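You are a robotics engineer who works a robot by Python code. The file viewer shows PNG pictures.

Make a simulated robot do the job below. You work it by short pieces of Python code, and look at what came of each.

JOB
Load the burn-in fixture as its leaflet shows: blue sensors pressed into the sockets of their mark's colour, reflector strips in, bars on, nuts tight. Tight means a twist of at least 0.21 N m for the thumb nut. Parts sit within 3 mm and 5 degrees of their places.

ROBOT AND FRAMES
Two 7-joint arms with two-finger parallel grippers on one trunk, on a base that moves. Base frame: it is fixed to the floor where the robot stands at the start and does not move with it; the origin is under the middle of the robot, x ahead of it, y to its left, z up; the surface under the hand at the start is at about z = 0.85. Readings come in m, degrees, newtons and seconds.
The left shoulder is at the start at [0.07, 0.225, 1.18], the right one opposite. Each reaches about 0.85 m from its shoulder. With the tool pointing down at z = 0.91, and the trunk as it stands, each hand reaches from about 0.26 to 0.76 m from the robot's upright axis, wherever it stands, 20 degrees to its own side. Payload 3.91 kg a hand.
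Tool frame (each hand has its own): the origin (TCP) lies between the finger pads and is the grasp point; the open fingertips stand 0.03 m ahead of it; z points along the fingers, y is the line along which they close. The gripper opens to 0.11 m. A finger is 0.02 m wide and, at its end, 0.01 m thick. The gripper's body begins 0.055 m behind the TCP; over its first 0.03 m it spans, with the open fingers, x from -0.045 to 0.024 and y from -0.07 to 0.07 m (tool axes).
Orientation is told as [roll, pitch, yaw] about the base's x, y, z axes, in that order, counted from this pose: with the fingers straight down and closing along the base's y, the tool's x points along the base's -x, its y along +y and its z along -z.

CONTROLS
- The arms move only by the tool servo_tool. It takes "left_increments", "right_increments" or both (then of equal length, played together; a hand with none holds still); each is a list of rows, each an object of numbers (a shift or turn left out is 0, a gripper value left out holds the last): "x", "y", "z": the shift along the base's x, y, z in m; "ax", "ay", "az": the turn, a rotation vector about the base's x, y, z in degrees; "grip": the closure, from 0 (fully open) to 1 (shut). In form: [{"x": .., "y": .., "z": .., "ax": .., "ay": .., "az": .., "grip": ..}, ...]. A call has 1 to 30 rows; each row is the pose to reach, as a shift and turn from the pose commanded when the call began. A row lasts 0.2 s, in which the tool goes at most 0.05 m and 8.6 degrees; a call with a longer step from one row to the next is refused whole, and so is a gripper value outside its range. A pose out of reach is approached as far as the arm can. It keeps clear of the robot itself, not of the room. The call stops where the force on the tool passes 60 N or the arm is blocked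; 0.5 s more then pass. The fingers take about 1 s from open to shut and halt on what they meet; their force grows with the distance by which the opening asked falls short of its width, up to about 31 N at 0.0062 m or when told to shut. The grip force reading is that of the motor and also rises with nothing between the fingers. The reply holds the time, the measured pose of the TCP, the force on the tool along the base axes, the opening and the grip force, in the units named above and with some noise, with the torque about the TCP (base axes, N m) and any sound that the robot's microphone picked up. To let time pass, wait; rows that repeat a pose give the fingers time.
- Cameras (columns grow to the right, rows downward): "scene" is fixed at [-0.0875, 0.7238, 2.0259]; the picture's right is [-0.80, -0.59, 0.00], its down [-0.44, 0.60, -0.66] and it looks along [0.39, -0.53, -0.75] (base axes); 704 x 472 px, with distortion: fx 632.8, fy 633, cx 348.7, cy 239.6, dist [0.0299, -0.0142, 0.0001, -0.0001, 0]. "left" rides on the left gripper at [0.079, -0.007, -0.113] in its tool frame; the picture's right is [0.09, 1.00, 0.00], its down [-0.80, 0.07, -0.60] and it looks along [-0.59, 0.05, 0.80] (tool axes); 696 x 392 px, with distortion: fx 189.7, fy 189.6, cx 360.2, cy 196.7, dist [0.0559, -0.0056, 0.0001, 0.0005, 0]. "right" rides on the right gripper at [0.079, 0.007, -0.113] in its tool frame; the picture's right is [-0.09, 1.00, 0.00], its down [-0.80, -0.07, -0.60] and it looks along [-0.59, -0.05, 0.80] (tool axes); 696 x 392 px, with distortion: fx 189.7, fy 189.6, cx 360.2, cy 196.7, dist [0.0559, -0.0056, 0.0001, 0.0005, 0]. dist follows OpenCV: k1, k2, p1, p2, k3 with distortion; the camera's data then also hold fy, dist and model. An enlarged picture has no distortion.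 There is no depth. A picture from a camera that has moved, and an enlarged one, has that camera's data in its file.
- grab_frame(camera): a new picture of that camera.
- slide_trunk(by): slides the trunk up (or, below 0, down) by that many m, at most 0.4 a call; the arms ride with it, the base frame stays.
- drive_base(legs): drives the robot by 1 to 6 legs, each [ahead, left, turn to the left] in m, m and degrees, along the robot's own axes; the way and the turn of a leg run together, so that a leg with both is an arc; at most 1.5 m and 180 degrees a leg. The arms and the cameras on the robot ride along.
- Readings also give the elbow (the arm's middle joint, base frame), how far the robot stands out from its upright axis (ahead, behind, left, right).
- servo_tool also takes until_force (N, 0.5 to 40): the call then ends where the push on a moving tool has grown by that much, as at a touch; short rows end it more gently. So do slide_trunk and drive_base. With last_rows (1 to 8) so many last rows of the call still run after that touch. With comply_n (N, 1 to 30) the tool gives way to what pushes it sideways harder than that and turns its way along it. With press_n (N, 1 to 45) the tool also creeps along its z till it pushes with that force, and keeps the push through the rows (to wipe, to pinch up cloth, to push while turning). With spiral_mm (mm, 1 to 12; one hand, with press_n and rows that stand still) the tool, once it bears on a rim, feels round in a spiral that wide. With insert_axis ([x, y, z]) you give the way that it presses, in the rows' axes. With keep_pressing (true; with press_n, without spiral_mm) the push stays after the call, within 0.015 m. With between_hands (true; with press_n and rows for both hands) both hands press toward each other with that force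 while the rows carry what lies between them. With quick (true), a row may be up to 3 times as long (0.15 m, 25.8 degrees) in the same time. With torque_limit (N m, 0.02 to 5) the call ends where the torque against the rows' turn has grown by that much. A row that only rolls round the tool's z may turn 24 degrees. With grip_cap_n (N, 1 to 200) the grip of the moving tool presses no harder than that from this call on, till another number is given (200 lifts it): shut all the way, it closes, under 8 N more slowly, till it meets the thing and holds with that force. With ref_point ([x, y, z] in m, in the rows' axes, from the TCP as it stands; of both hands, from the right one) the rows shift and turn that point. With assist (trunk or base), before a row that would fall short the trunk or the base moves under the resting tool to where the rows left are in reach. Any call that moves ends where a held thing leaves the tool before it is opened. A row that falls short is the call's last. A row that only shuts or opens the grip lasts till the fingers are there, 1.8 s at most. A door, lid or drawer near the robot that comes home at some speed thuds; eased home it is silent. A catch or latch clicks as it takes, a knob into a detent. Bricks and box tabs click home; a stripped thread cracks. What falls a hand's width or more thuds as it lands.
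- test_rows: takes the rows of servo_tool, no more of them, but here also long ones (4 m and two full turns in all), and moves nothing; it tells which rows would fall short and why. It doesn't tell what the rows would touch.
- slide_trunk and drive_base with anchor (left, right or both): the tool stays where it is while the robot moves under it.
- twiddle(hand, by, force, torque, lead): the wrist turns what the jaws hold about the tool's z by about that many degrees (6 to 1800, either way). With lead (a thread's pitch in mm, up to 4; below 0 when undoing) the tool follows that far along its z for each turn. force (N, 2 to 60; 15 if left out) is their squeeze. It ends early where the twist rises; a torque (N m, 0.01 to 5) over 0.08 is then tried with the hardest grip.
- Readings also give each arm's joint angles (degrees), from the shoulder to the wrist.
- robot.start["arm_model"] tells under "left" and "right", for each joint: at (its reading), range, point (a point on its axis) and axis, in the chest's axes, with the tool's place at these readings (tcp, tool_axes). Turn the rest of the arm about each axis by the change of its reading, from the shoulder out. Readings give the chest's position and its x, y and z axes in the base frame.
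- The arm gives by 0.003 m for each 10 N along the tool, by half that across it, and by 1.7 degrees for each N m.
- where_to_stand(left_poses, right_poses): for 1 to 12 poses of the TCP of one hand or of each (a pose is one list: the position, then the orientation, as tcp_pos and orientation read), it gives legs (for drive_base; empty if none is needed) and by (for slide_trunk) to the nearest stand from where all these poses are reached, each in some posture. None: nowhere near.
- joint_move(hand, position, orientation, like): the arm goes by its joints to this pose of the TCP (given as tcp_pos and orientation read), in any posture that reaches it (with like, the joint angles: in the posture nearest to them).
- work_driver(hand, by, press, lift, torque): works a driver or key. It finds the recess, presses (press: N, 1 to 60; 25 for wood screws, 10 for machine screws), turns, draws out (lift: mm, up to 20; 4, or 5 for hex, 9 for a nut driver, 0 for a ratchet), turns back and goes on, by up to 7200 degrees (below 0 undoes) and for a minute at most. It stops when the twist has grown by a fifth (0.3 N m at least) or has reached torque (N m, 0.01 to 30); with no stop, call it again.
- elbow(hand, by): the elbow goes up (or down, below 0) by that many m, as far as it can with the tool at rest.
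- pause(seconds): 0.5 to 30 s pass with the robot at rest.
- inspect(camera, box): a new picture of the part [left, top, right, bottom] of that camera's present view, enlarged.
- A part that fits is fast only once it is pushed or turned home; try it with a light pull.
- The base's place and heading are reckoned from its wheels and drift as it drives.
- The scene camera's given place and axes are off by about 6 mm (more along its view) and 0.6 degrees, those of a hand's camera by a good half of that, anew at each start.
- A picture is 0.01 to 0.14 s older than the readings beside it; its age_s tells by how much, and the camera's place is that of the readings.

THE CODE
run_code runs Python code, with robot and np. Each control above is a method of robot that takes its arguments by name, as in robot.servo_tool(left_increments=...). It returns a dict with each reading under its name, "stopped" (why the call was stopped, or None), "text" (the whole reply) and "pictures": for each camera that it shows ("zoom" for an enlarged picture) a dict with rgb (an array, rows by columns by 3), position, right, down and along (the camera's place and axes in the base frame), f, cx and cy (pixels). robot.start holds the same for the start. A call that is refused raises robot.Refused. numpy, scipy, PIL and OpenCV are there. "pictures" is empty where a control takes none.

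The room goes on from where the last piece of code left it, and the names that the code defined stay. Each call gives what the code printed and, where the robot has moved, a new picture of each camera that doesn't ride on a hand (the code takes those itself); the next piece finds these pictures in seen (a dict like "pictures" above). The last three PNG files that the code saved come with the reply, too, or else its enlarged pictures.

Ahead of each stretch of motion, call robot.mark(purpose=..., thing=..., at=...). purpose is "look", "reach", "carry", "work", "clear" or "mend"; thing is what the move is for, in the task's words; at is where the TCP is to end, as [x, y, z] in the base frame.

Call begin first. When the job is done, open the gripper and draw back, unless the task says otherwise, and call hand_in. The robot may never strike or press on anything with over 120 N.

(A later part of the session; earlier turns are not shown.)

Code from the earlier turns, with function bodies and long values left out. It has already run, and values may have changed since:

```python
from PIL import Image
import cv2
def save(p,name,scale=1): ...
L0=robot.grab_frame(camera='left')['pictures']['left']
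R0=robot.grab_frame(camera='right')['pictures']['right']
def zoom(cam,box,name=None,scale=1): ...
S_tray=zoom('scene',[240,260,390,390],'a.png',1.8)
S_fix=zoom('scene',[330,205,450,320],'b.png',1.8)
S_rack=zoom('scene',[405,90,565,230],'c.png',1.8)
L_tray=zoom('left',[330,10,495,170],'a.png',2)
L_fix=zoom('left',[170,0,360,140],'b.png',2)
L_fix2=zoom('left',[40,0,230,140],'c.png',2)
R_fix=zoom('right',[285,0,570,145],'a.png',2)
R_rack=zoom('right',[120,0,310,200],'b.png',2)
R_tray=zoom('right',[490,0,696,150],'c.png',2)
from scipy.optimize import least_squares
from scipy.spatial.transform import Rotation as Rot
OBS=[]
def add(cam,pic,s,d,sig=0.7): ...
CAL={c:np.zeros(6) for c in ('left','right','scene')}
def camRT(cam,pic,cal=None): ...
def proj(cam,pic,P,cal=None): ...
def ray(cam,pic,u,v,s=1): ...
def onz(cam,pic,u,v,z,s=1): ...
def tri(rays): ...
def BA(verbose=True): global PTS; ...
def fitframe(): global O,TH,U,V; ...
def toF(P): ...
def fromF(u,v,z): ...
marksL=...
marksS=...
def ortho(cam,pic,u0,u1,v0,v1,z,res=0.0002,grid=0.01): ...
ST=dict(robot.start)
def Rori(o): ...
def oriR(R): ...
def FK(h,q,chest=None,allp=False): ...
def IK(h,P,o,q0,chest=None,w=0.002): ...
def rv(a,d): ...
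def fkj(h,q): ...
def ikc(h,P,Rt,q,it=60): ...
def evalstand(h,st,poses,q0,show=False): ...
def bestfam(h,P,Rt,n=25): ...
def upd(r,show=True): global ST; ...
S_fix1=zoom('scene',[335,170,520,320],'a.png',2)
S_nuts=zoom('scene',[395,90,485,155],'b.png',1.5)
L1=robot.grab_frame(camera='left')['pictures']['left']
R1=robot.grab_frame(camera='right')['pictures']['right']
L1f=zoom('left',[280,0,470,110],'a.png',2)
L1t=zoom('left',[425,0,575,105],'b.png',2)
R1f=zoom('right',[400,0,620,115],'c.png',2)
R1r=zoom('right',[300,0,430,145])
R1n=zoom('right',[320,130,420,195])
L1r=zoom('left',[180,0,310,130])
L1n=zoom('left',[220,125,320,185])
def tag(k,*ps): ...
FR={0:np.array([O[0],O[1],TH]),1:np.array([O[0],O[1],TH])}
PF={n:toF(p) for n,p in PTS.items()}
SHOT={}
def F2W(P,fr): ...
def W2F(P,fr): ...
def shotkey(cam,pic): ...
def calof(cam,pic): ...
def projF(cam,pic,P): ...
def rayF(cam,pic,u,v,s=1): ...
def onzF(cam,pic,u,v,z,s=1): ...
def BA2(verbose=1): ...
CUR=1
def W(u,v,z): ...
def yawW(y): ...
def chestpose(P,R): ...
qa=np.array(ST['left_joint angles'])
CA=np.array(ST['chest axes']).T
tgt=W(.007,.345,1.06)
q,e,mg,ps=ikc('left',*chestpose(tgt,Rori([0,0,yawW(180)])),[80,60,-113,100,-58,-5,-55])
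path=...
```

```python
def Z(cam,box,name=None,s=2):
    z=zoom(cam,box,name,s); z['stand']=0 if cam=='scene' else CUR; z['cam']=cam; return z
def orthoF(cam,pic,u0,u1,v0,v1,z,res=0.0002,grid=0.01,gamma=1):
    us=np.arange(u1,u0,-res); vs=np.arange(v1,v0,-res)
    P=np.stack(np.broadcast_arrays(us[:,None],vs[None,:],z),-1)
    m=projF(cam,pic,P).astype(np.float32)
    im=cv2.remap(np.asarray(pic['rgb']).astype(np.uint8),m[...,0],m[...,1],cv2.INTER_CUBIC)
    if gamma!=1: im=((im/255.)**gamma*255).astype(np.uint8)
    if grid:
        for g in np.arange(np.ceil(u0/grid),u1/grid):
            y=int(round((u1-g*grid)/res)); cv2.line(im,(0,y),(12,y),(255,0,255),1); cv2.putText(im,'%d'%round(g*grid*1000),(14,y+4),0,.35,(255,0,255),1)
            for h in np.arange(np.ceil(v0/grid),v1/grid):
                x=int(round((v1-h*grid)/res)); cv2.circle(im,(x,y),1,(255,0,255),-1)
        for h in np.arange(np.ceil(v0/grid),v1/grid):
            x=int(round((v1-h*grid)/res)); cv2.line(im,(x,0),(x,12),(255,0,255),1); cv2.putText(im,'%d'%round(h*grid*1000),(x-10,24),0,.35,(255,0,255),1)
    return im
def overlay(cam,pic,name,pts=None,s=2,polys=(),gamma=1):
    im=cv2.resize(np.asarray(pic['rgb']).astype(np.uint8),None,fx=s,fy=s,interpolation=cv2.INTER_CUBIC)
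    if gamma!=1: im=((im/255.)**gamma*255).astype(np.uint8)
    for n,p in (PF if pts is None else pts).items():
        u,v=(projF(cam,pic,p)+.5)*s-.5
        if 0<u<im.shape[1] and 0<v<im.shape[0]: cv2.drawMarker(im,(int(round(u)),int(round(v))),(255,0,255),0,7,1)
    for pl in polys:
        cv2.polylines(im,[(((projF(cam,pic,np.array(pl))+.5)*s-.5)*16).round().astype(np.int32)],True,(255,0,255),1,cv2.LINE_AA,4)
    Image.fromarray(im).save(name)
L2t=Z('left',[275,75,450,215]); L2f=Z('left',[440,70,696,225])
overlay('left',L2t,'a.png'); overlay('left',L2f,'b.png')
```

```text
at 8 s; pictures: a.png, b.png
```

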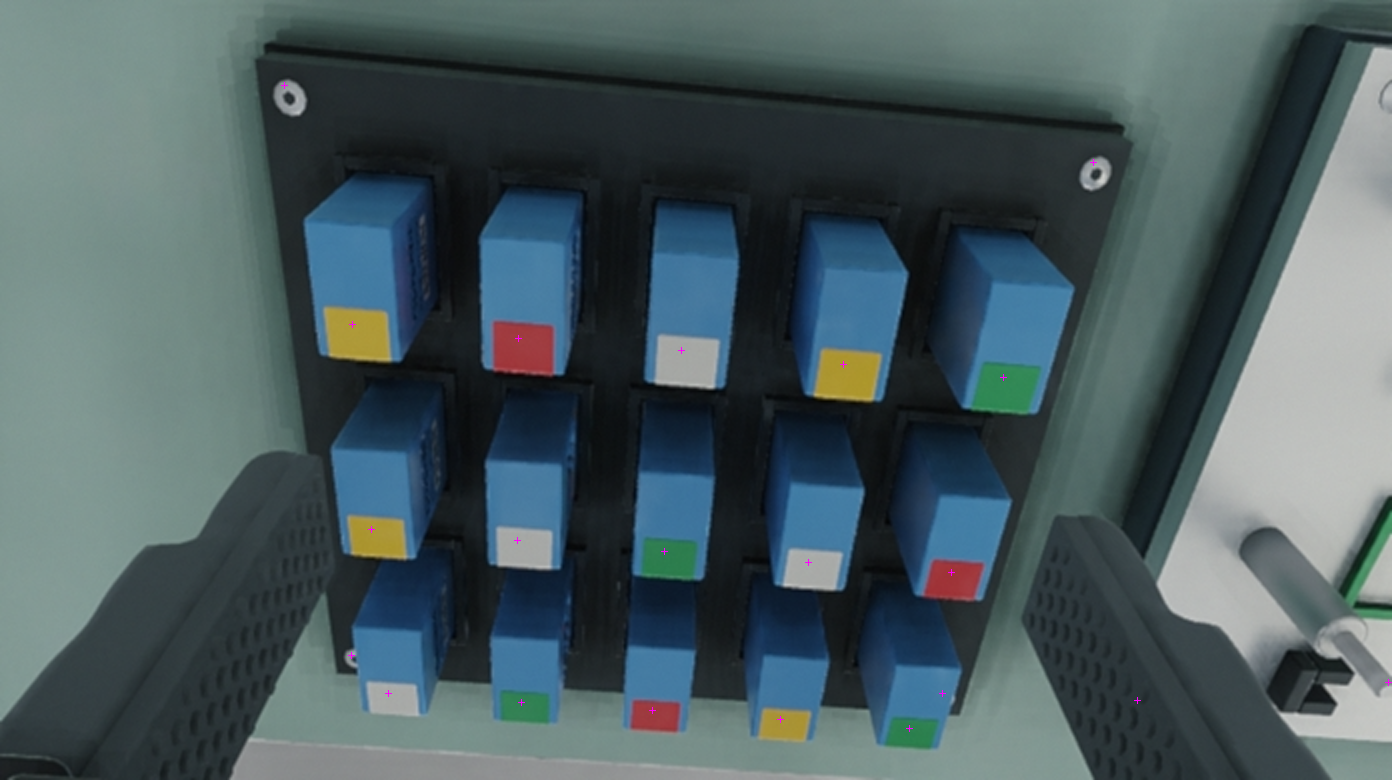

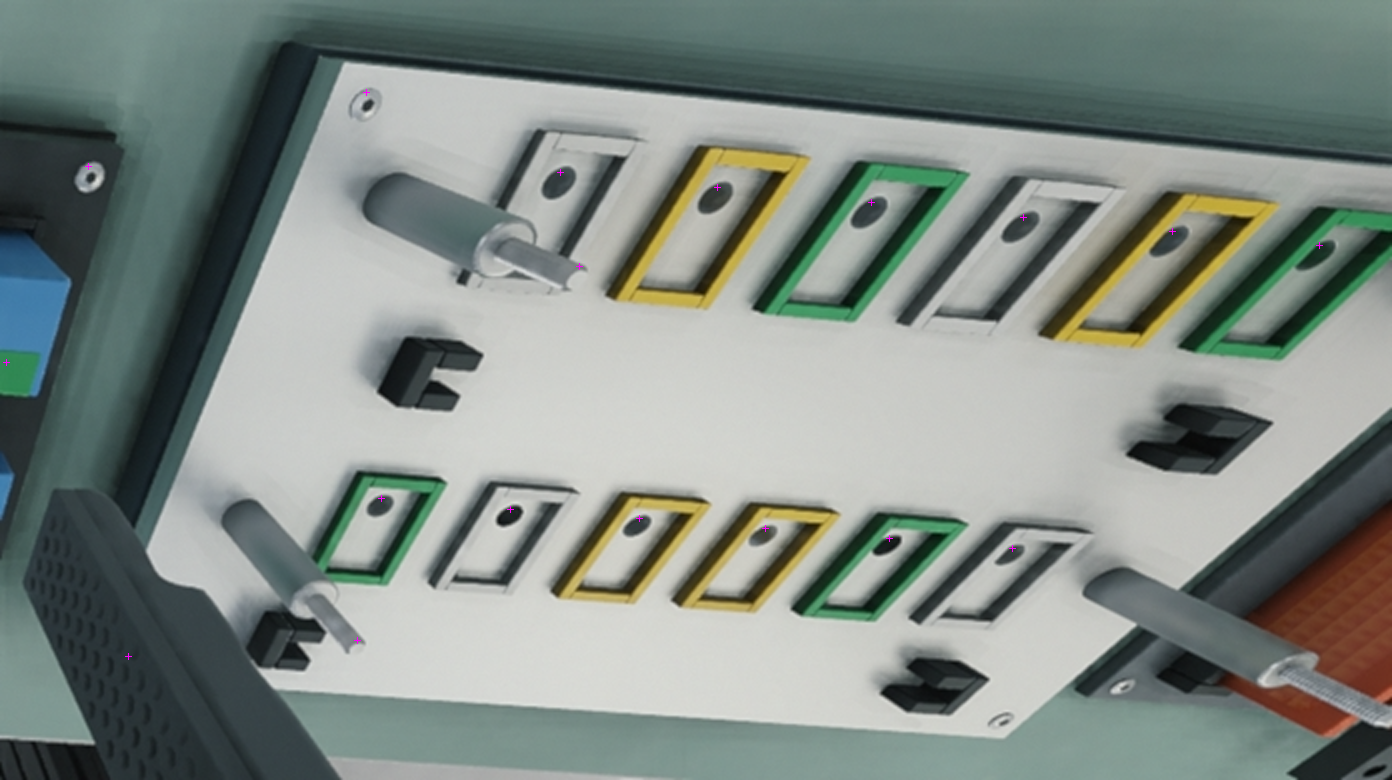

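```python
add('left',L2t,2,dict(yBL=(289,97),yBR=(1095,173),kb1=(357,334),kb2=(523,348),kb3=(687,362),kb4=(848,375),kb5=(1006,388),km1=(377,537),km2=(524,549),km3=(670,560),km4=(812,569),km5=(954,580),kf1=(393,698),kf2=(526,707),kf3=(656,716),kf4=(785,724),kf5=(912,732)),0.8)
add('left',L2f,2,dict(sBL=(367,104),B1=(558,183),B2=(715,197),B3=(868,212),B4=(1019,226),B5=(1169,241),B6=(1315,254),F1=(380,505),F2=(509,515),F3=(636,525),F4=(762,535),F5=(887,545),F6=(1009,554),sFR=(1002,720),yBR=(91,177)))
BA2(2)
Lg=Z('left',[270,145,450,215])
def toolpts(h,pts):
    T=np.array(ST[h+'_tcp_pos']);R=Rori(ST[h+'_orientation']); return W2F(T+np.array(pts)@R.T,FR[CUR])
pl=[toolpts('left',[[-.01,s*.055,.03],[.01,s*.055,.03],[.01,s*.055,-.03],[-.01,s*.055,-.03]]) for s in (1,-1)]
overlay('left',Lg,'a.png',polys=pl,gamma=.6)
```

```text
left [0.0729 0.0197 0.0137] [-0.0014 -0.001  -0.0053]
right [-0.5627 -0.0848 -0.0784] [ 0.0004 -0.0009  0.0028]
scene [-0.1651  0.009   0.2767] [ 0.0016 -0.0007 -0.0046]
stand 0 [ 0.3824 -0.2057] -17.60447296237709 sd [0.0011 0.0006] 0.14311589031080044
stand 1 [ 0.3817 -0.2079] -17.755265833812405 sd [0.0007 0.0005] 0.1457612647446462
plate z 0.8816606962649096 0.0018755386815960025
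rms 0.3746438860192385 []
left [0.0551 0.015  0.0113] [ 0.0001 -0.0002 -0.    ]
left [-0.0137 -0.0103 -0.0001] [-0.0001  0.0001  0.    ]
left [-0.0317 -0.0027 -0.0098] [-0.      0.     -0.0001]
right [-0.1101 -0.0143  0.0471] [-0.0001  0.0001  0.0001]
right [ 0.0555  0.0057 -0.0563] [ 0.0001 -0.0001 -0.    ]
h1 [ 0.1814 -0.3674  0.8774]
h2 [ 0.1818 -0.4119  0.8763]
kb1 [-0.003   0.4251  0.9165]
kb2 [-0.0031  0.3852  0.9167]
kb3 [-0.0031  0.3452  0.9165]
kb4 [-0.0031  0.3051  0.9165]
kb5 [-0.0031  0.265   0.9163]
kf1 [-0.1149  0.4249  0.9165]
kf2 [-0.115   0.3848  0.9165]
kf3 [-0.1147  0.3449  0.9167]
kf4 [-0.115   0.3052  0.9166]
kf5 [-0.1151  0.2651  0.9165]
km1 [-0.0589  0.4251  0.9166]
km2 [-0.0591  0.3853  0.9169]
km3 [-0.0591  0.3451  0.9171]
km4 [-0.0591  0.3053  0.9166]
km5 [-0.0593  0.265   0.9164]
n1 [ 0.2919 -0.2638  0.8627]
n2 [ 0.3245 -0.3246  0.8643]
n3 [ 0.3095 -0.3783  0.8645]
n4 [ 0.3342 -0.4262  0.8638]
rk [ 0.1633 -0.2639  0.8535]
sBL [0.0652 0.178  0.8823]
sBR [ 0.0651 -0.1778  0.8826]
sFL [-0.1231  0.178   0.8825]
sFR [-0.1228 -0.1779  0.8826]
tBL [0.0428 0.1598 0.9561]
tBR [ 0.0429 -0.1597  0.9562]
tFL [-0.0591  0.1601  0.9561]
tFR [-0.059  -0.1597  0.956 ]
yBL [0.0391 0.4501 0.8673]
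yBR [0.039  0.2399 0.8672]
yFL [-0.1374  0.4499  0.8677]
yFR [-0.1371  0.2399  0.8674]
at 8 s; pictures: a.png
```

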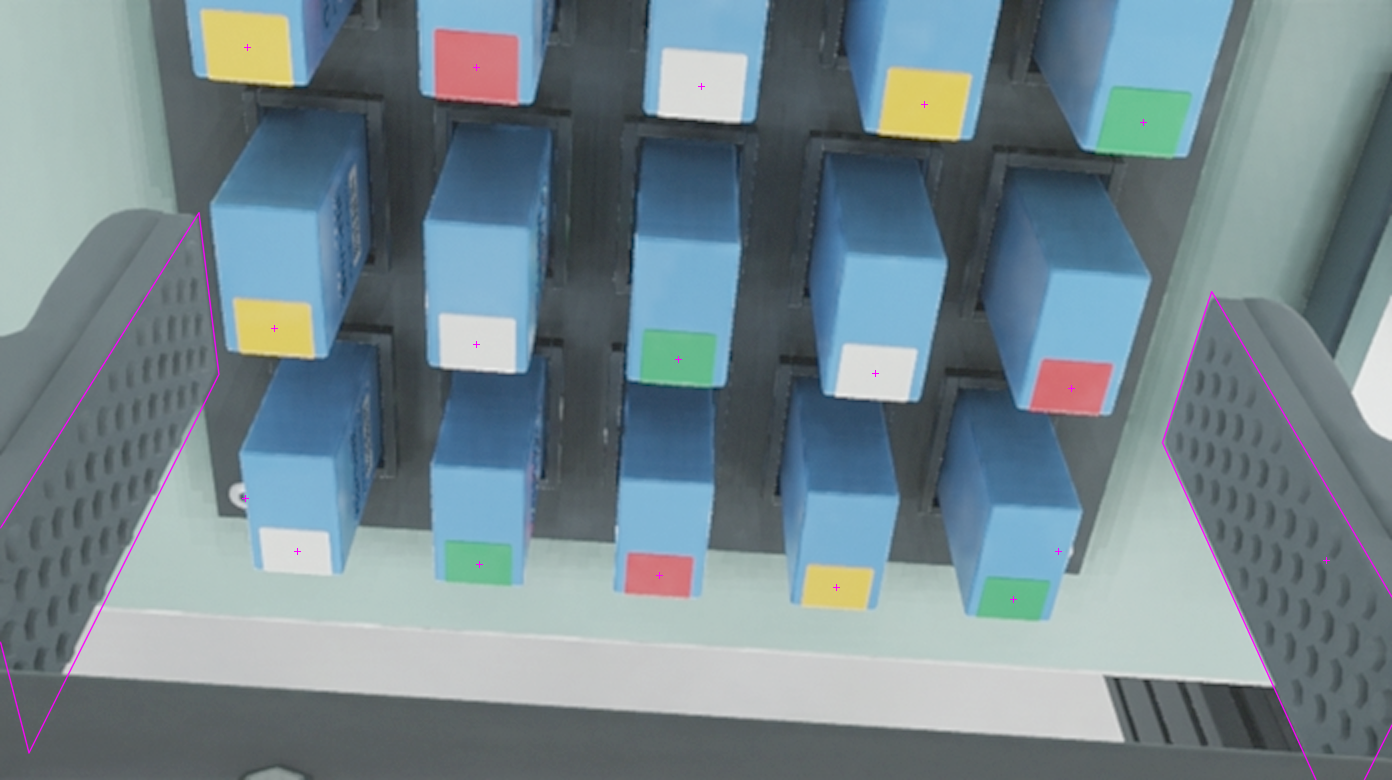

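```python
from scipy.ndimage import gaussian_filter1d
def tcpF(h): return W2F(ST[h+'_tcp_pos'],FR[CUR])
def state(h):
    o=np.array(ST[h+'_orientation']); f=W2F(np.array(ST[h+'_force'])+[FR[CUR][0],FR[CUR][1],0],FR[CUR]); m=W2F(np.array(ST[h+'_moment'])+[FR[CUR][0],FR[CUR][1],0],FR[CUR])
    snd=[l for l in ST['text'].split('\n') if not any(l.startswith(x) for x in('time','left_','right_','trunk t','robot x','stands out','chest '))]
    return 't %.1f %s tcp %s rp %s yaw %.1f F %s M %s gap %.4f gf %.1f | %s %s'%(ST['time'],h,np.round(tcpF(h)*1000,1),o[:2],(o[2]-np.degrees(FR[CUR][2])+90)%360-90,np.round(f,1),np.round(m,2),ST[h+'_finger_gap'],ST[h+'_grasp_force'],ST['stopped'],' '.join(snd))
def G(gap): return float(np.clip(1-gap/0.11,0,1))
def rounded(pts,rad):
    pts=[np.array(p,float) for p in pts]; out=[pts[0]]
    for i in range(1,len(pts)-1):
        a,b,c=pts[i-1:i+2]; la,lc=np.linalg.norm(b-a),np.linalg.norm(c-b)
        if la<1e-6 or lc<1e-6: continue
        r=rad[i-1] if hasattr(rad,'__len__') else rad
        p=b+(a-b)/la*min(r,la*(.95 if i==1 else .5)); q=b+(c-b)/lc*min(r,lc*(.95 if i==len(pts)-2 else .5))
        out+=[(1-t)**2*p+2*t*(1-t)*b+t*t*q for t in np.linspace(0,1,12)]
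    return np.array(out+[pts[-1]])
def plan(h,wps,yaw=None,rad=0.03,vmax=0.042,acc=0.012,dec=0.008,grip=None,gspan=(0,1),yspan=(0,1),nmin=1,tail=0,rp=(0,0)):
    # wps in the fixture frame; rows from the measured pose
    p0=np.array(ST[h+'_tcp_pos']); R0=Rori(ST[h+'_orientation'])
    c=rounded([p0]+[W(*w) for w in wps],rad); s=np.r_[0,np.cumsum(np.linalg.norm(np.diff(c,axis=0),axis=1))]; Ls=max(s[-1],1e-6)
    dv=np.zeros(3) if yaw is None else Rot.from_matrix(Rori([rp[0],rp[1],yawW(yaw)])@R0.T).as_rotvec()
    sg=np.linspace(0,Ls,400); v=np.minimum(vmax,np.minimum(np.sqrt(2*acc*sg+.003**2),np.sqrt(2*dec*(Ls-sg)+.002**2)))
    def sm(x,sp): x=np.clip((x-sp[0])/(sp[1]-sp[0]),0,1); return .5*x+.5*x*x*(3-2*x)
    rate=np.gradient(sm(sg/Ls,yspan),sg)*np.degrees(np.linalg.norm(dv)); v=np.minimum(v,8.0/np.maximum(rate,1e-9))
    t=np.r_[0,np.cumsum(np.diff(sg)/(.5*(v[1:]+v[:-1])))]; n=max(nmin,int(np.ceil(t[-1])))
    ss=np.interp(np.linspace(0,t[-1],n+1)[1:],t,sg); rows=[]; g0=G(ST[h+'_finger_gap'])
    for x in ss:
        p=np.array([np.interp(x,s,c[:,k]) for k in range(3)])-p0; a=np.degrees(dv)*sm(x/Ls,yspan)
        r=dict(zip(('x','y','z','ax','ay','az'),[round(float(e),5) for e in (*p,*a)]))
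        if grip is not None and x/Ls>=gspan[0]: r['grip']=grip
        rows.append(r)
    return rows+[dict(rows[-1]) for _ in range(tail)]
def servo(h,rows,**k):
    r=upd(robot.servo_tool(**{h+'_increments':rows},**k),False); print(state(h)); return r
def go(h,wps,kw={},**k): return servo(h,plan(h,wps,**k),**kw)
def mark(p,thing,at): robot.mark(purpose=p,thing=thing,at=[round(float(x),4) for x in W(*at)])
TRAY={r+str(i):(u,.465-.04*i) for r,u in(('b',.007),('m',-.049),('f',-.105)) for i in range(1,6)}
SOCK={r+str(i):(u,.046*(3.5-i)) for r,u in(('B',.043),('F',-.059)) for i in range(1,7)}
Image.fromarray(orthoF('left',L2t,-0.07,0.04,0.24,0.45,0.9165,res=.00016)).save('b.png')
mark('reach','blue sensor with the white mark',(*TRAY['b3'],.9265))
go('left',[(*TRAY['b3'],.958)],yaw=180,grip=G(.029),vmax=.025)
L3=Z('left',[260,90,470,225]); 
def padpolys(h):
    g=ST[h+'_finger_gap']/2
    return [toolpts(h,[[-.01,s*g,.03],[.01,s*g,.03],[.01,s*(g+.01),.03],[-.01,s*(g+.01),.03]]) for s in (1,-1)]
def rect(u,v,du,dv,z): return [[u-du/2,v-dv/2,z],[u+du/2,v-dv/2,z],[u+du/2,v+dv/2,z],[u-du/2,v+dv/2,z]]
overlay('left',L3,'a.png',polys=padpolys('left')+[rect(*TRAY[k],.032,.02,.9165) for k in('b2','b3','b4')])
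```

```text
t 10.8 left tcp [  6.7 345.6 959.7] rp [0.1 0.1] yaw 180.1 F [ 0.4 -0.6  0.4] M [ 0.01 -0.03 -0.02] gap 0.0288 gf 0.0 | None left joints allow a turn about the tool's z of: [110.0, -240.0]
at 11 s; pictures: scene, b.png, a.png
```

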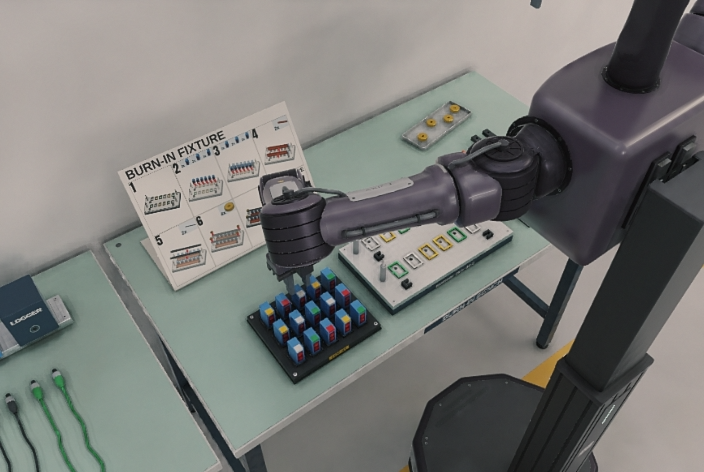

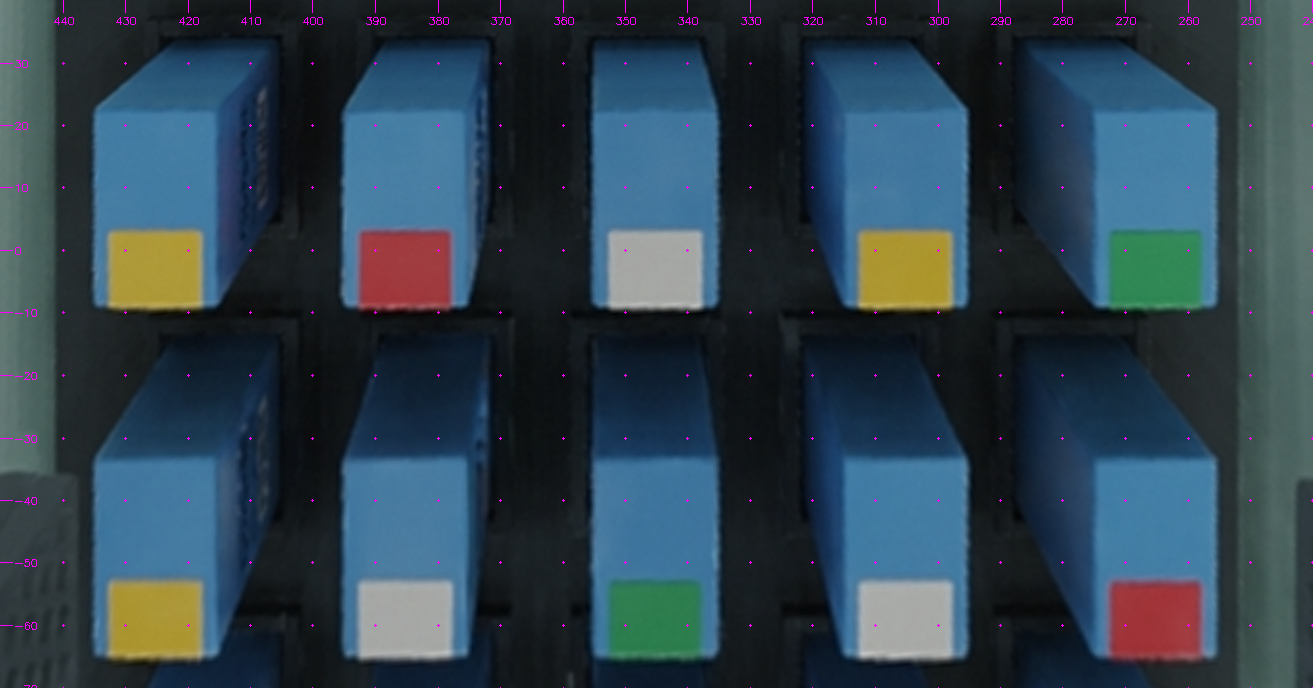

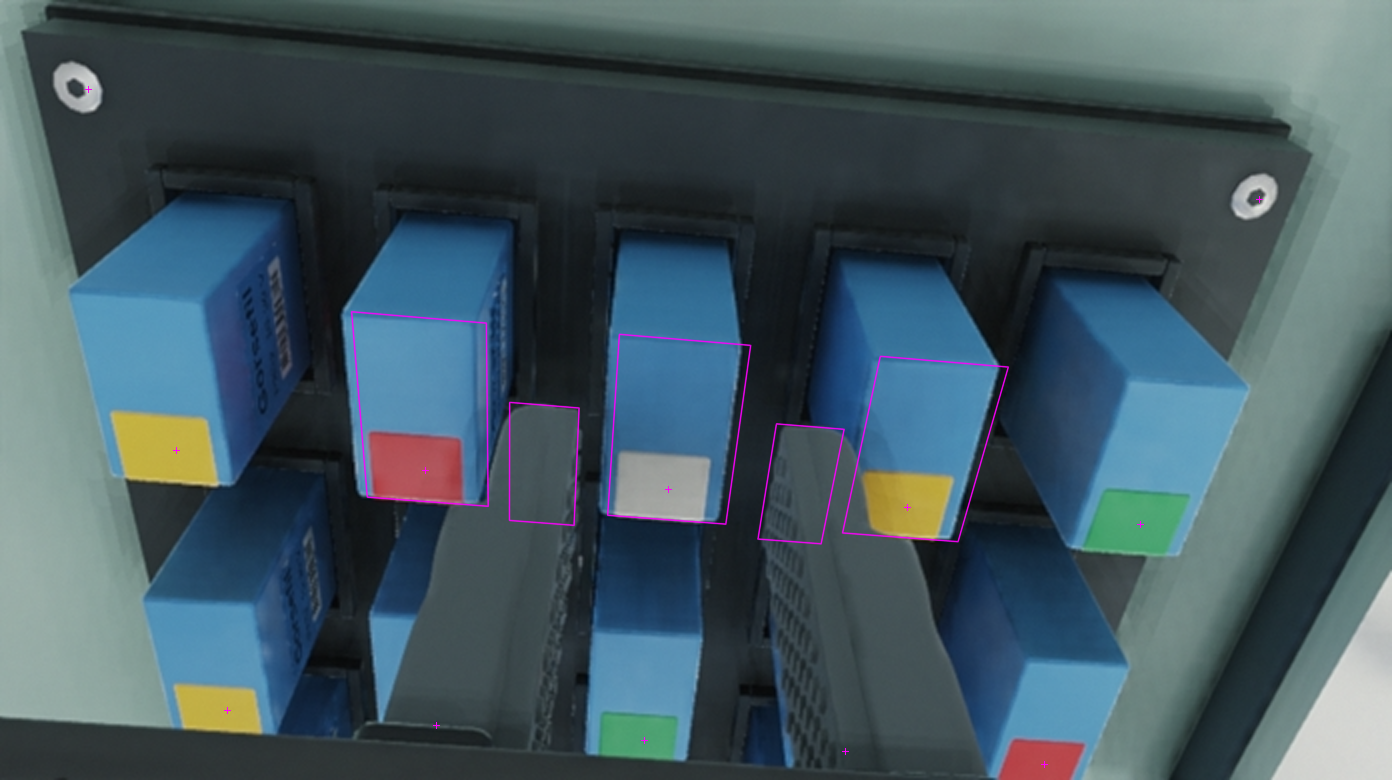

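```python
COL=dict(b1='Y',b2='R',b3='W',b4='Y',b5='G',m1='Y',m2='W',m3='G',m4='W',m5='R',f1='W',f2='G',f3='R',f4='Y',f5='G')
ZT=0.9165; ZP=0.8817
MARKS={k:np.array([TRAY[k][0]-.0101,TRAY[k][1],ZT]) for k in TRAY}
HOLES={k:np.array([SOCK[k][0]+.008,SOCK[k][1],ZP]) for k in SOCK}
def cmask(im,c):
    h,s,v=[x.astype(float) for x in cv2.split(cv2.cvtColor(im,cv2.COLOR_RGB2HSV))]
    if c=='Y': return (h>15)&(h<40)&(s>90)&(v>80)
    if c=='R': return ((h<10)|(h>150))&(s>90)&(v>80)
    if c=='G': return (h>55)&(h<87)&(s>90)&(v>60)
    if c=='W': return (s<70)&(v>130)
def inview(cam,pic,P,m=3):
    uv=projF(cam,pic,np.array(P)); H,Wd=pic['rgb'].shape[:2]; return (uv.min()>m)&(uv[...,0].max()<Wd-m)&(uv[...,1].max()<H-m)
def detect(cam,pic,res=.0002):
    out={}
    for k,P in MARKS.items():
        if not inview(cam,pic,rect(P[0],P[1],.016,.018,P[2])): continue
        im=orthoF(cam,pic,P[0]-.012,P[0]+.012,P[1]-.013,P[1]+.013,P[2],res,0)
        n,lab,st,cen=cv2.connectedComponentsWithStats(cmask(im,COL[k]).astype(np.uint8))
        if n<2: continue
        i=1+np.argmax(st[1:,4]); w,hh,a=st[i,2]*res,st[i,3]*res,st[i,4]*res*res
        if abs(w-.015)<.0016 and abs(hh-.0127)<.0016 and a>.86*w*hh:
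            out['k'+k]=(P,projF(cam,pic,[P[0]+.012-cen[i,1]*res,P[1]+.013-cen[i,0]*res,P[2]]))
    r=.004/res; n=int(r*1.35); yy,xx=np.mgrid[-n:n+1,-n:n+1]; T=np.clip(np.hypot(xx,yy)-r+.5,0,1).astype(np.float32); T=cv2.GaussianBlur(T,(0,0),1.5)
    for k,P in HOLES.items():
        if not inview(cam,pic,rect(P[0],P[1],.012,.012,P[2])): continue
        im=orthoF(cam,pic,P[0]-.01,P[0]+.01,P[1]-.01,P[1]+.01,P[2],res,0).astype(np.float32).mean(2)
        hi=np.percentile(im,75); im=np.clip(im,hi*.6,hi*.85)
        c=cv2.matchTemplate(im,T,cv2.TM_CCOEFF_NORMED); j=np.unravel_index(c.argmax(),c.shape)
        if c.max()>.8 and 0<j[0]<c.shape[0]-1 and 0<j[1]<c.shape[1]-1:
            sub=lambda a,b,d:(a-d)/(2*(a-2*b+d))
            y=j[0]+sub(*c[j[0]-1:j[0]+2,j[1]])+n; x=j[1]+sub(*c[j[0],j[1]-1:j[1]+2])+n
            out[k]=(P,projF(cam,pic,[P[0]+.01-y*res,P[1]+.01-x*res,P[2]]))
    return out
def register(cam,pics,extra=None,show=True):
    D=[(p,detect(cam,p)) for p in pics]
    if extra: D+=extra
    D=[(p,d) for p,d in D if d]
    if not D: print('no features'); return None
    key=shotkey(cam,pics[0]); ss=np.array([np.radians(.1)]*3+[.002]*3)
    def f(x):
        r=[((proj(cam,p,F2W(np.array([v[0] for v in d.values()]),FR[p['stand']]),CAL[cam]+x)-np.array([v[1] for v in d.values()]))/(p['f']/600*.7)).ravel() for p,d in D]
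        return np.concatenate(r+[x/ss])
    s=least_squares(f,np.zeros(6),x_scale=1e-3,loss='soft_l1')
    for p in pics: SHOT[shotkey(cam,p)]=s.x
    R0,t0=camRT(cam,pics[0]); R1_,t1=camRT(cam,pics[0],CAL[cam]+s.x)
    T=np.array(ST[cam+'_tcp_pos'])+Rori(ST[cam+'_orientation'])@[0,0,.05]
    off=W2F(R1_@R0.T@(T-t0)+t1,FR[CUR])-W2F(T,FR[CUR])
    rot=np.degrees(Rot.from_matrix(R1_@R0.T).as_rotvec())
    if show: print('true-read',np.round(off*1000,2),'rot',np.round(rot,2),'n',[list(d) for p,d in D],'rms',round(float(np.sqrt(np.mean(s.fun[:-6]**2))),2))
    return off
print(L3['age_s'],L3['position']); register('left',[L3])
L3b=Z('left',[230,70,500,225]); print(L3b['age_s'],L3b['position']); register('left',[L3b])
L3c=Z('left',[470,60,696,225]); register('left',[L3c]); overlay('left',L3c,'a.png')
r=robot.grab_frame(camera='left'); print(r['text'])
```

```text
0.04 [0.5699 0.101  1.0728]
true-read [-0.72 -1.43 -0.81] rot [-0.01  0.01 -0.03] n [['kb1', 'kb2', 'kb3', 'kb5', 'km1', 'km3']] rms 0.28
0.04 [0.5699 0.101  1.0728]
true-read [-0.59 -1.44 -0.78] rot [-0.01  0.02 -0.  ] n [['kb1', 'kb2', 'kb3', 'kb5', 'km1', 'km3']] rms 0.35
true-read [-0.4  -1.46 -0.69] rot [ 0.02  0.   -0.07] n [['kb5', 'B1', 'B2', 'B3', 'F1', 'F2', 'F3']] rms 0.25
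taken
at 11 s; pictures: a.png
```

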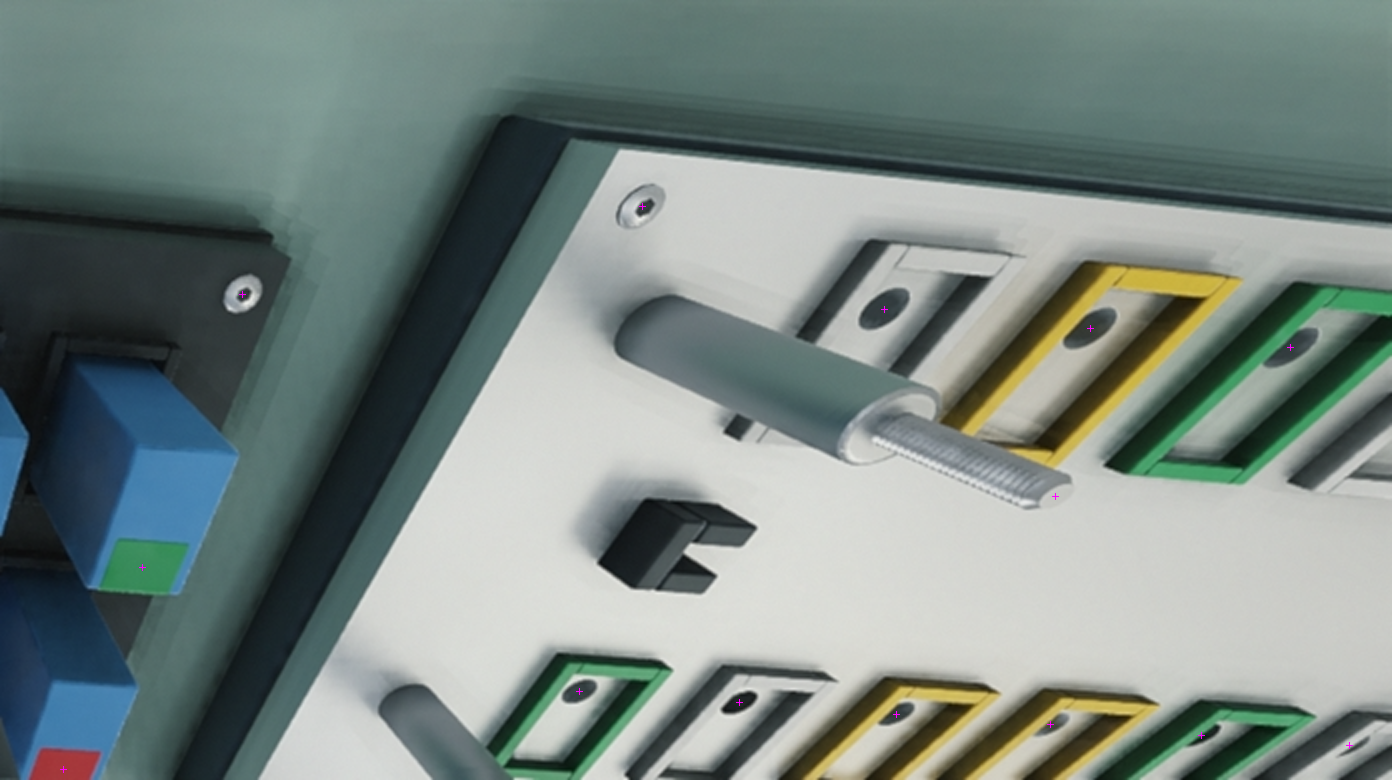

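```python
EST={}; ESTR={}
def from_reading(h): EST[h]=tcpF(h); ESTR[h]=Rori(ST[h+'_orientation'])
def fix(h,pics,extra=None):
    off=register(h,pics,extra)
    if off is not None:
        new=tcpF(h)+off; print('  seen at',np.round(new*1000,1),'vs tracked',np.round((new-EST[h])*1000,1)); EST[h]=new
    return off
def plan(h,wps,yaw=None,rad=0.03,vmax=0.042,acc=0.012,dec=0.008,grip=None,gspan=(0,1),yspan=(0,1),nmin=1,tail=0,rp=(0,0),via=0):
    p0=W(*EST[h]); R0=ESTR[h]
    c=rounded([p0]+[W(*w) for w in wps],rad); s=np.r_[0,np.cumsum(np.linalg.norm(np.diff(c,axis=0),axis=1))]; Ls=max(s[-1],1e-6)
    dv=np.zeros(3) if yaw is None else Rot.from_matrix(Rori([rp[0],rp[1],yawW(yaw)])@R0.T).as_rotvec()
    sg=np.linspace(0,Ls,400); v=np.minimum(vmax,np.minimum(np.sqrt(2*acc*sg+.003**2),np.sqrt(2*dec*(Ls-sg)+.002**2)))
    def sm(x,sp): x=np.clip((x-sp[0])/(sp[1]-sp[0]),0,1); return .5*x+.5*x*x*(3-2*x)
    rate=np.gradient(sm(sg/Ls,yspan),sg)*np.degrees(np.linalg.norm(dv)); v=np.minimum(v,8.0/np.maximum(rate,1e-9))
    t=np.r_[0,np.cumsum(np.diff(sg)/(.5*(v[1:]+v[:-1])))]; n=max(nmin,int(np.ceil(t[-1])))
    ss=np.interp(np.linspace(0,t[-1],n+1)[1:],t,sg); rows=[]
    for x in ss:
        p=np.array([np.interp(x,s,c[:,k]) for k in range(3)])-p0; a=np.degrees(dv)*sm(x/Ls,yspan)
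        r=dict(zip(('x','y','z','ax','ay','az'),[round(float(e),5) for e in (*p,*a)]))
        if grip is not None and x/Ls>=gspan[0]-1e-9: r['grip']=grip
        rows.append(r)
    return rows+[dict(rows[-1]) for _ in range(tail)]
def track(h,rows):
    l=rows[-1]; EST[h]=W2F(W(*EST[h])+[l.get(k,0) for k in 'xyz'],FR[CUR]); ESTR[h]=Rot.from_rotvec([l.get(k,0) for k in('ax','ay','az')],degrees=True).as_matrix()@ESTR[h]
    if np.linalg.norm(EST[h]-tcpF(h))>.004: print('!! tracked',EST[h],'reads',tcpF(h))
def servo(h,rows,**k):
    r=upd(robot.servo_tool(**{h+'_increments':rows},**k),False); print(state(h))
    if r['stopped'] or 'press_n' in k or 'comply_n' in k: EST[h]=tcpF(h)
    else: track(h,rows)
    return r
from_reading('left'); from_reading('right'); fix('left',[L3b])
rows=plan('left',[(*TRAY['b3'],.9265)],yaw=180,vmax=.012)
servo('left',rows+[dict(rows[-1],grip=1.0)])
def box(c,z0,z1,du=.032,dv=.02):
    a=rect(c[0],c[1],du,dv,z0);b=rect(c[0],c[1],du,dv,z1); return [a,b]+[[p,q] for p,q in zip(a,b)]
L4=Z('left',[230,70,500,225]); fix('left',[L4])
L4z=Z('left',[320,130,400,225]); overlay('left',L4z,'a.png',polys=box(TRAY['b3'],.8665,.9165))
```

```text
true-read [-0.73 -1.38 -0.92] rot [-0.02  0.02 -0.  ] n [['kb1', 'kb2', 'kb3', 'kb4', 'kb5', 'km1', 'km3']] rms 0.99
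  seen at [  6.  344.2 958.8] vs tracked [-0.7 -1.4 -0.9]
t 12.7 left tcp [  6.7 344.6 926.9] rp [ 0.2 -0.1] yaw 180.0 F [-0.6 -0.8 -0.6] M [0. 0. 0.] gap 0.0187 gf 30.7 | None left joints allow a turn about the tool's z of: [110.0, -240.0]
true-read [-0.02 -1.71 -0.65] rot [-0.   -0.    0.03] n [['kb1', 'kb2', 'kb4', 'kb5']] rms 0.77
  seen at [  6.6 342.8 926.3] vs tracked [-0.4 -2.2 -0.2]
at 13 s; pictures: scene, a.png
```

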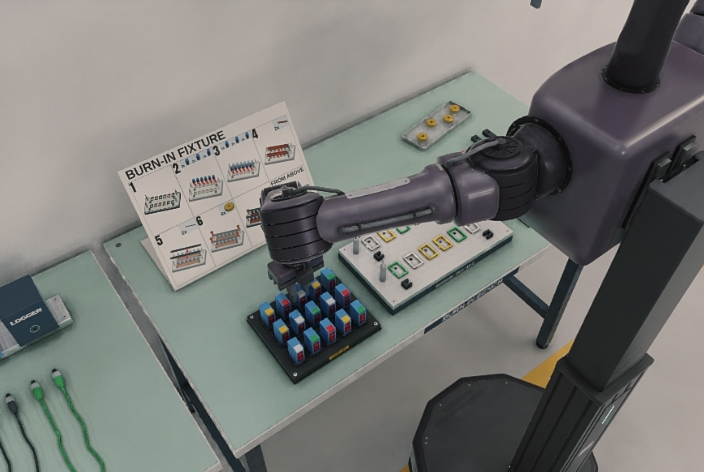

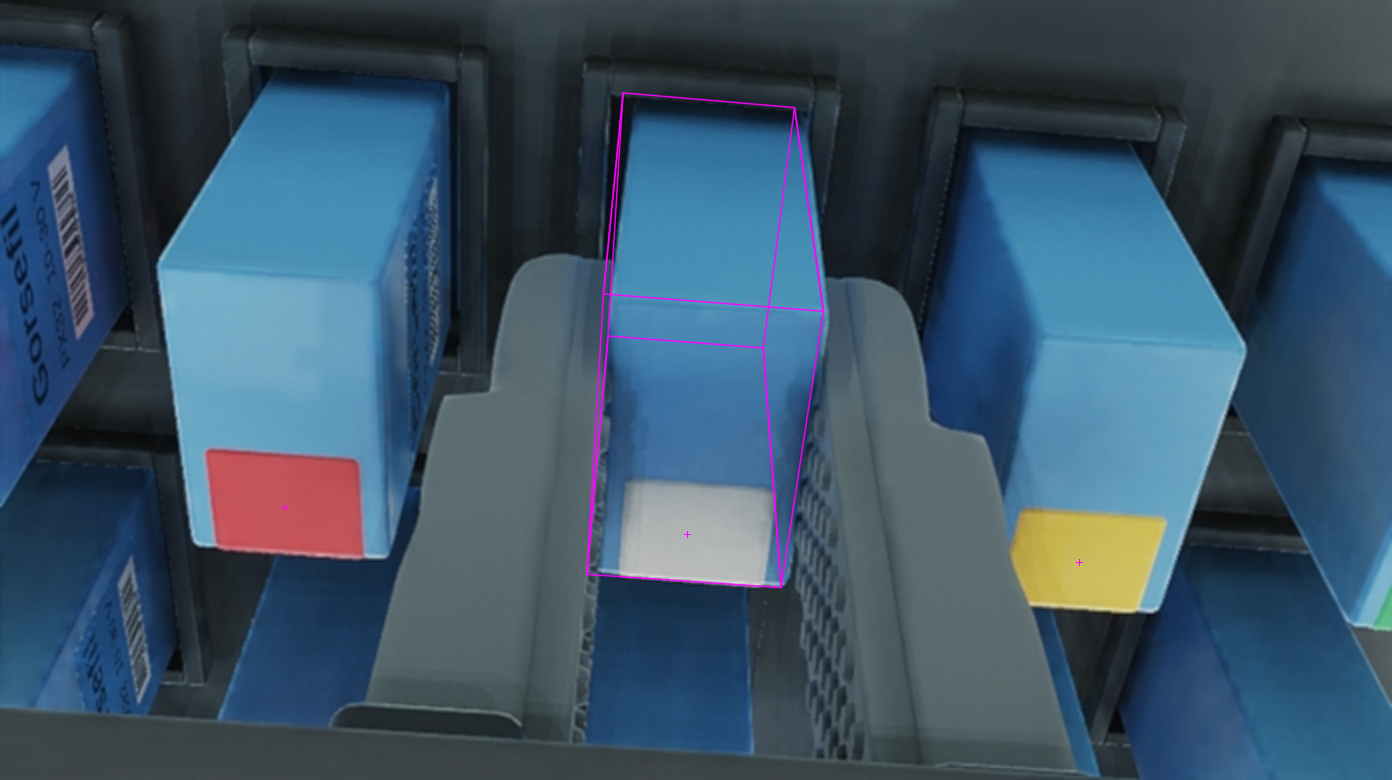

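```python
def mountR(h):
    s=1 if h=='left' else -1
    P0=L0 if h=='left' else R0
    Rt=Rori(robot.start[h+'_orientation']); Rc=np.array([P0['right'],P0['down'],P0['along']]).T
    return Rt.T@Rc, Rt.T@(np.array(P0['position'])-robot.start[h+'_tcp_pos'])
print(mountR('left'),mountR('right'))
Rt=Rori(ST['left_orientation']); print(Rt.T@np.array([L4['right'],L4['down'],L4['along']]).T, Rt.T@(L4['position']-ST['left_tcp_pos']))
print(L4['position'],L4z['position'],L4['age_s'],L4z['age_s'])
print(np.degrees(SHOT[shotkey('left',L4)][:3]),SHOT[shotkey('left',L4)][3:])
Image.fromarray(orthoF('left',L4z,-0.02,0.04,0.29,0.40,0.9165,res=.0001)).save('b.png')
overlay('left',L4z,'a.png',polys=padpolys('left'))
```

```text
(array([[ 0.0886, -0.8005, -0.5929],
       [ 0.996 ,  0.0715,  0.0522],
       [ 0.0008, -0.5952,  0.8036]]), array([ 0.0794, -0.0066, -0.113 ])) (array([[-0.09  , -0.7995, -0.5938],
       [ 0.9959, -0.0734, -0.0521],
       [-0.0019, -0.5961,  0.8029]]), array([ 0.0781,  0.0068, -0.1134]))
[[ 0.089  -0.8002 -0.5931]
 [ 0.9961  0.0719  0.0526]
 [ 0.0005 -0.5954  0.8034]] [ 0.0785 -0.0077 -0.1135]
[0.5705 0.1019 1.0402] [0.5705 0.1019 1.0402] 0.014 0.014
[ 0.002   0.0192 -0.0194] [ 0.0016 -0.0002  0.0006]
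at 13 s; pictures: b.png, a.png
```

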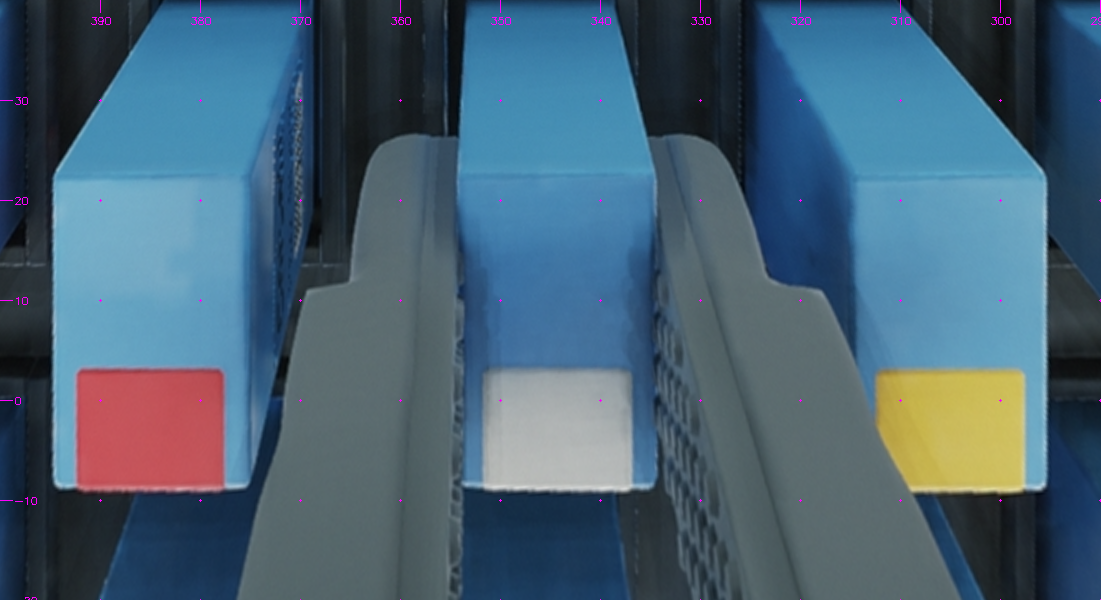

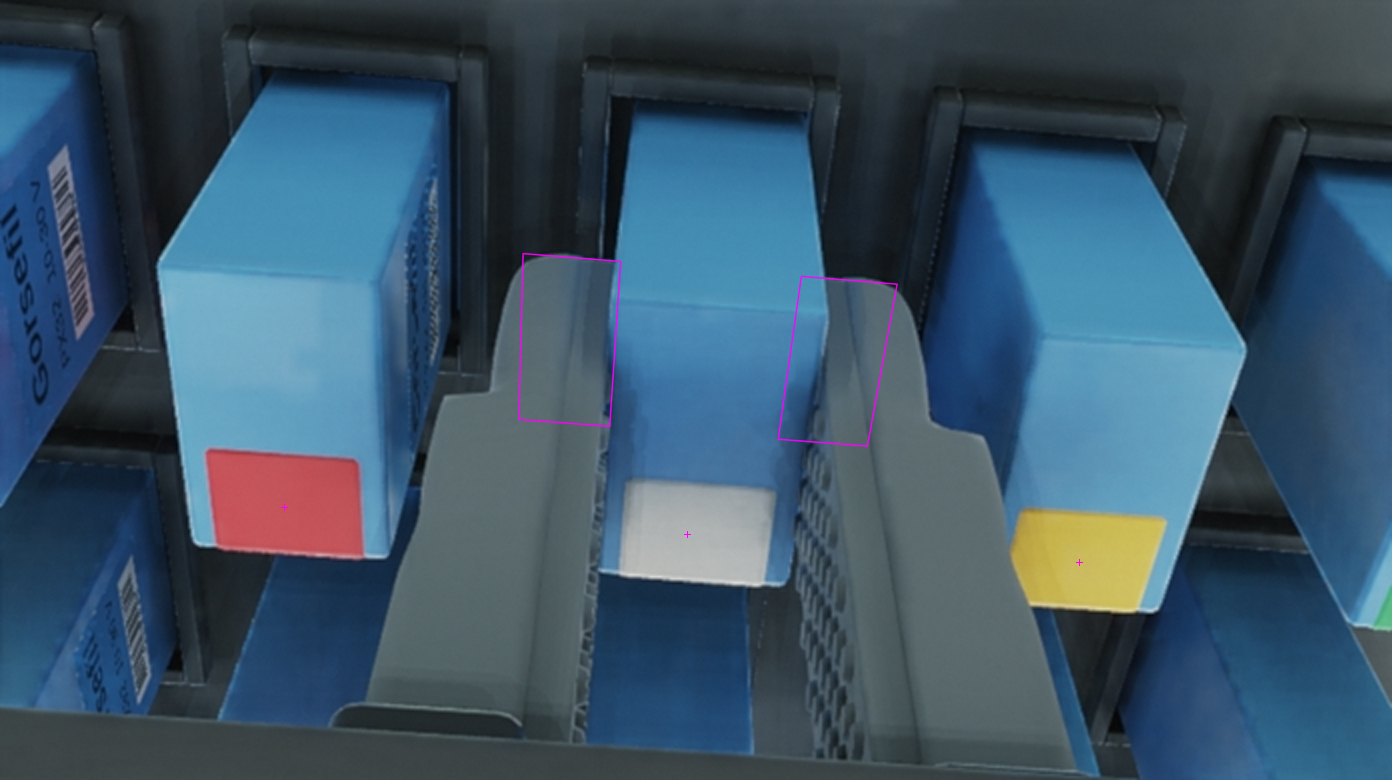

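```python
MOUNT={'left':np.array([.079,-.007,-.113]),'right':np.array([.079,.007,-.113])}
RM={h:mountR(h)[0] for h in MOUNT}
CORR={h:np.zeros(3) for h in MOUNT}
def handpose(h,pic):
    # TCP by the registered camera
    Rn,tn=camRT(h,pic,np.zeros(6)); Rt=Rn@RM[h].T; T=tn-Rt@MOUNT[h]+Rt@CORR[h]
    R0_,t0=camRT(h,pic); R1_,t1=camRT(h,pic,calof(h,pic))
    return W2F(R1_@R0_.T@(T-t0)+t1,FR[CUR])
print(handpose('left',L4),handpose('left',L3b))
CORR['left'][1]=-(0.3443-handpose('left',L4)[1]); print(CORR,handpose('left',L4),handpose('left',L3b))
def fix(h,pics,extra=None,show=True):
    off=register(h,pics,extra,show)
    if off is not None:
        new=handpose(h,pics[0]); print('  seen at',np.round(new*1000,1),'vs tracked',np.round((new-EST[h])*1000,1),'vs read',np.round((new-tcpF(h))*1000,1)); EST[h]=new
    return off
def track(h,rows):
    l=rows[-1]; EST[h]=W2F(W(*EST[h])+[l.get(k,0) for k in 'xyz'],FR[CUR]); ESTR[h]=Rot.from_rotvec([l.get(k,0) for k in('ax','ay','az')],degrees=True).as_matrix()@ESTR[h]
    if np.linalg.norm(EST[h]-tcpF(h))>.005: print('!! tracked',EST[h],'reads',tcpF(h))
EST['left']=handpose('left',L4)
HOLD=np.array([TRAY['b3'][0]-EST['left'][0],0,ZT-EST['left'][2]]); print('hold',HOLD)
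u,v=SOCK['B1']
mark('carry','blue sensor with the white mark, to the white socket',(u,v,.9415))
e=EST['left']
go('left',[(e[0],e[1],1.04),(u-HOLD[0],v,1.04),(u-HOLD[0],v,.9515)],yaw=180,rad=[.045,.03])
def heldbox(h='left'):
    c=EST[h]+HOLD; return box(c,c[2]-.05,c[2])
L5=Z('left',[330,60,600,225]); L5b=Z('left',[130,60,400,225]); fix('left',[L5,L5b])
L5z=Z('left',[320,130,400,225]); overlay('left',L5z,'a.png',polys=heldbox()+[rect(u,v,.033,.021,.8857)])
overlay('left',L5,'b.png')
```

```text
[0.0061 0.3435 0.9267] [0.0054 0.343  0.9589]
{'left': array([ 0.    , -0.0008,  0.    ]), 'right': array([0., 0., 0.])} [0.0061 0.3443 0.9267] [0.0054 0.3438 0.9589]
hold [ 0.0009  0.     -0.0102]
t 16.4 left tcp [ 43.8 116.5 951.9] rp [-0.3 -0.3] yaw 180.1 F [-0.1  1.3 -0.2] M [0.07 0.02 0.01] gap 0.0187 gf 30.8 | None left joints allow a turn about the tool's z of: [150.0, -210.0]
true-read [ 0.28 -1.8   0.45] rot [ 0.03 -0.01  0.05] n [['B2', 'B3', 'B4', 'B5', 'B6'], ['kb4', 'kb5']] rms 0.26
  seen at [ 42.4 115.  951.5] vs tracked [ 0.3 -0.  -0. ] vs read [-1.4 -1.5 -0.4]
at 16 s; pictures: scene, a.png, b.png
```

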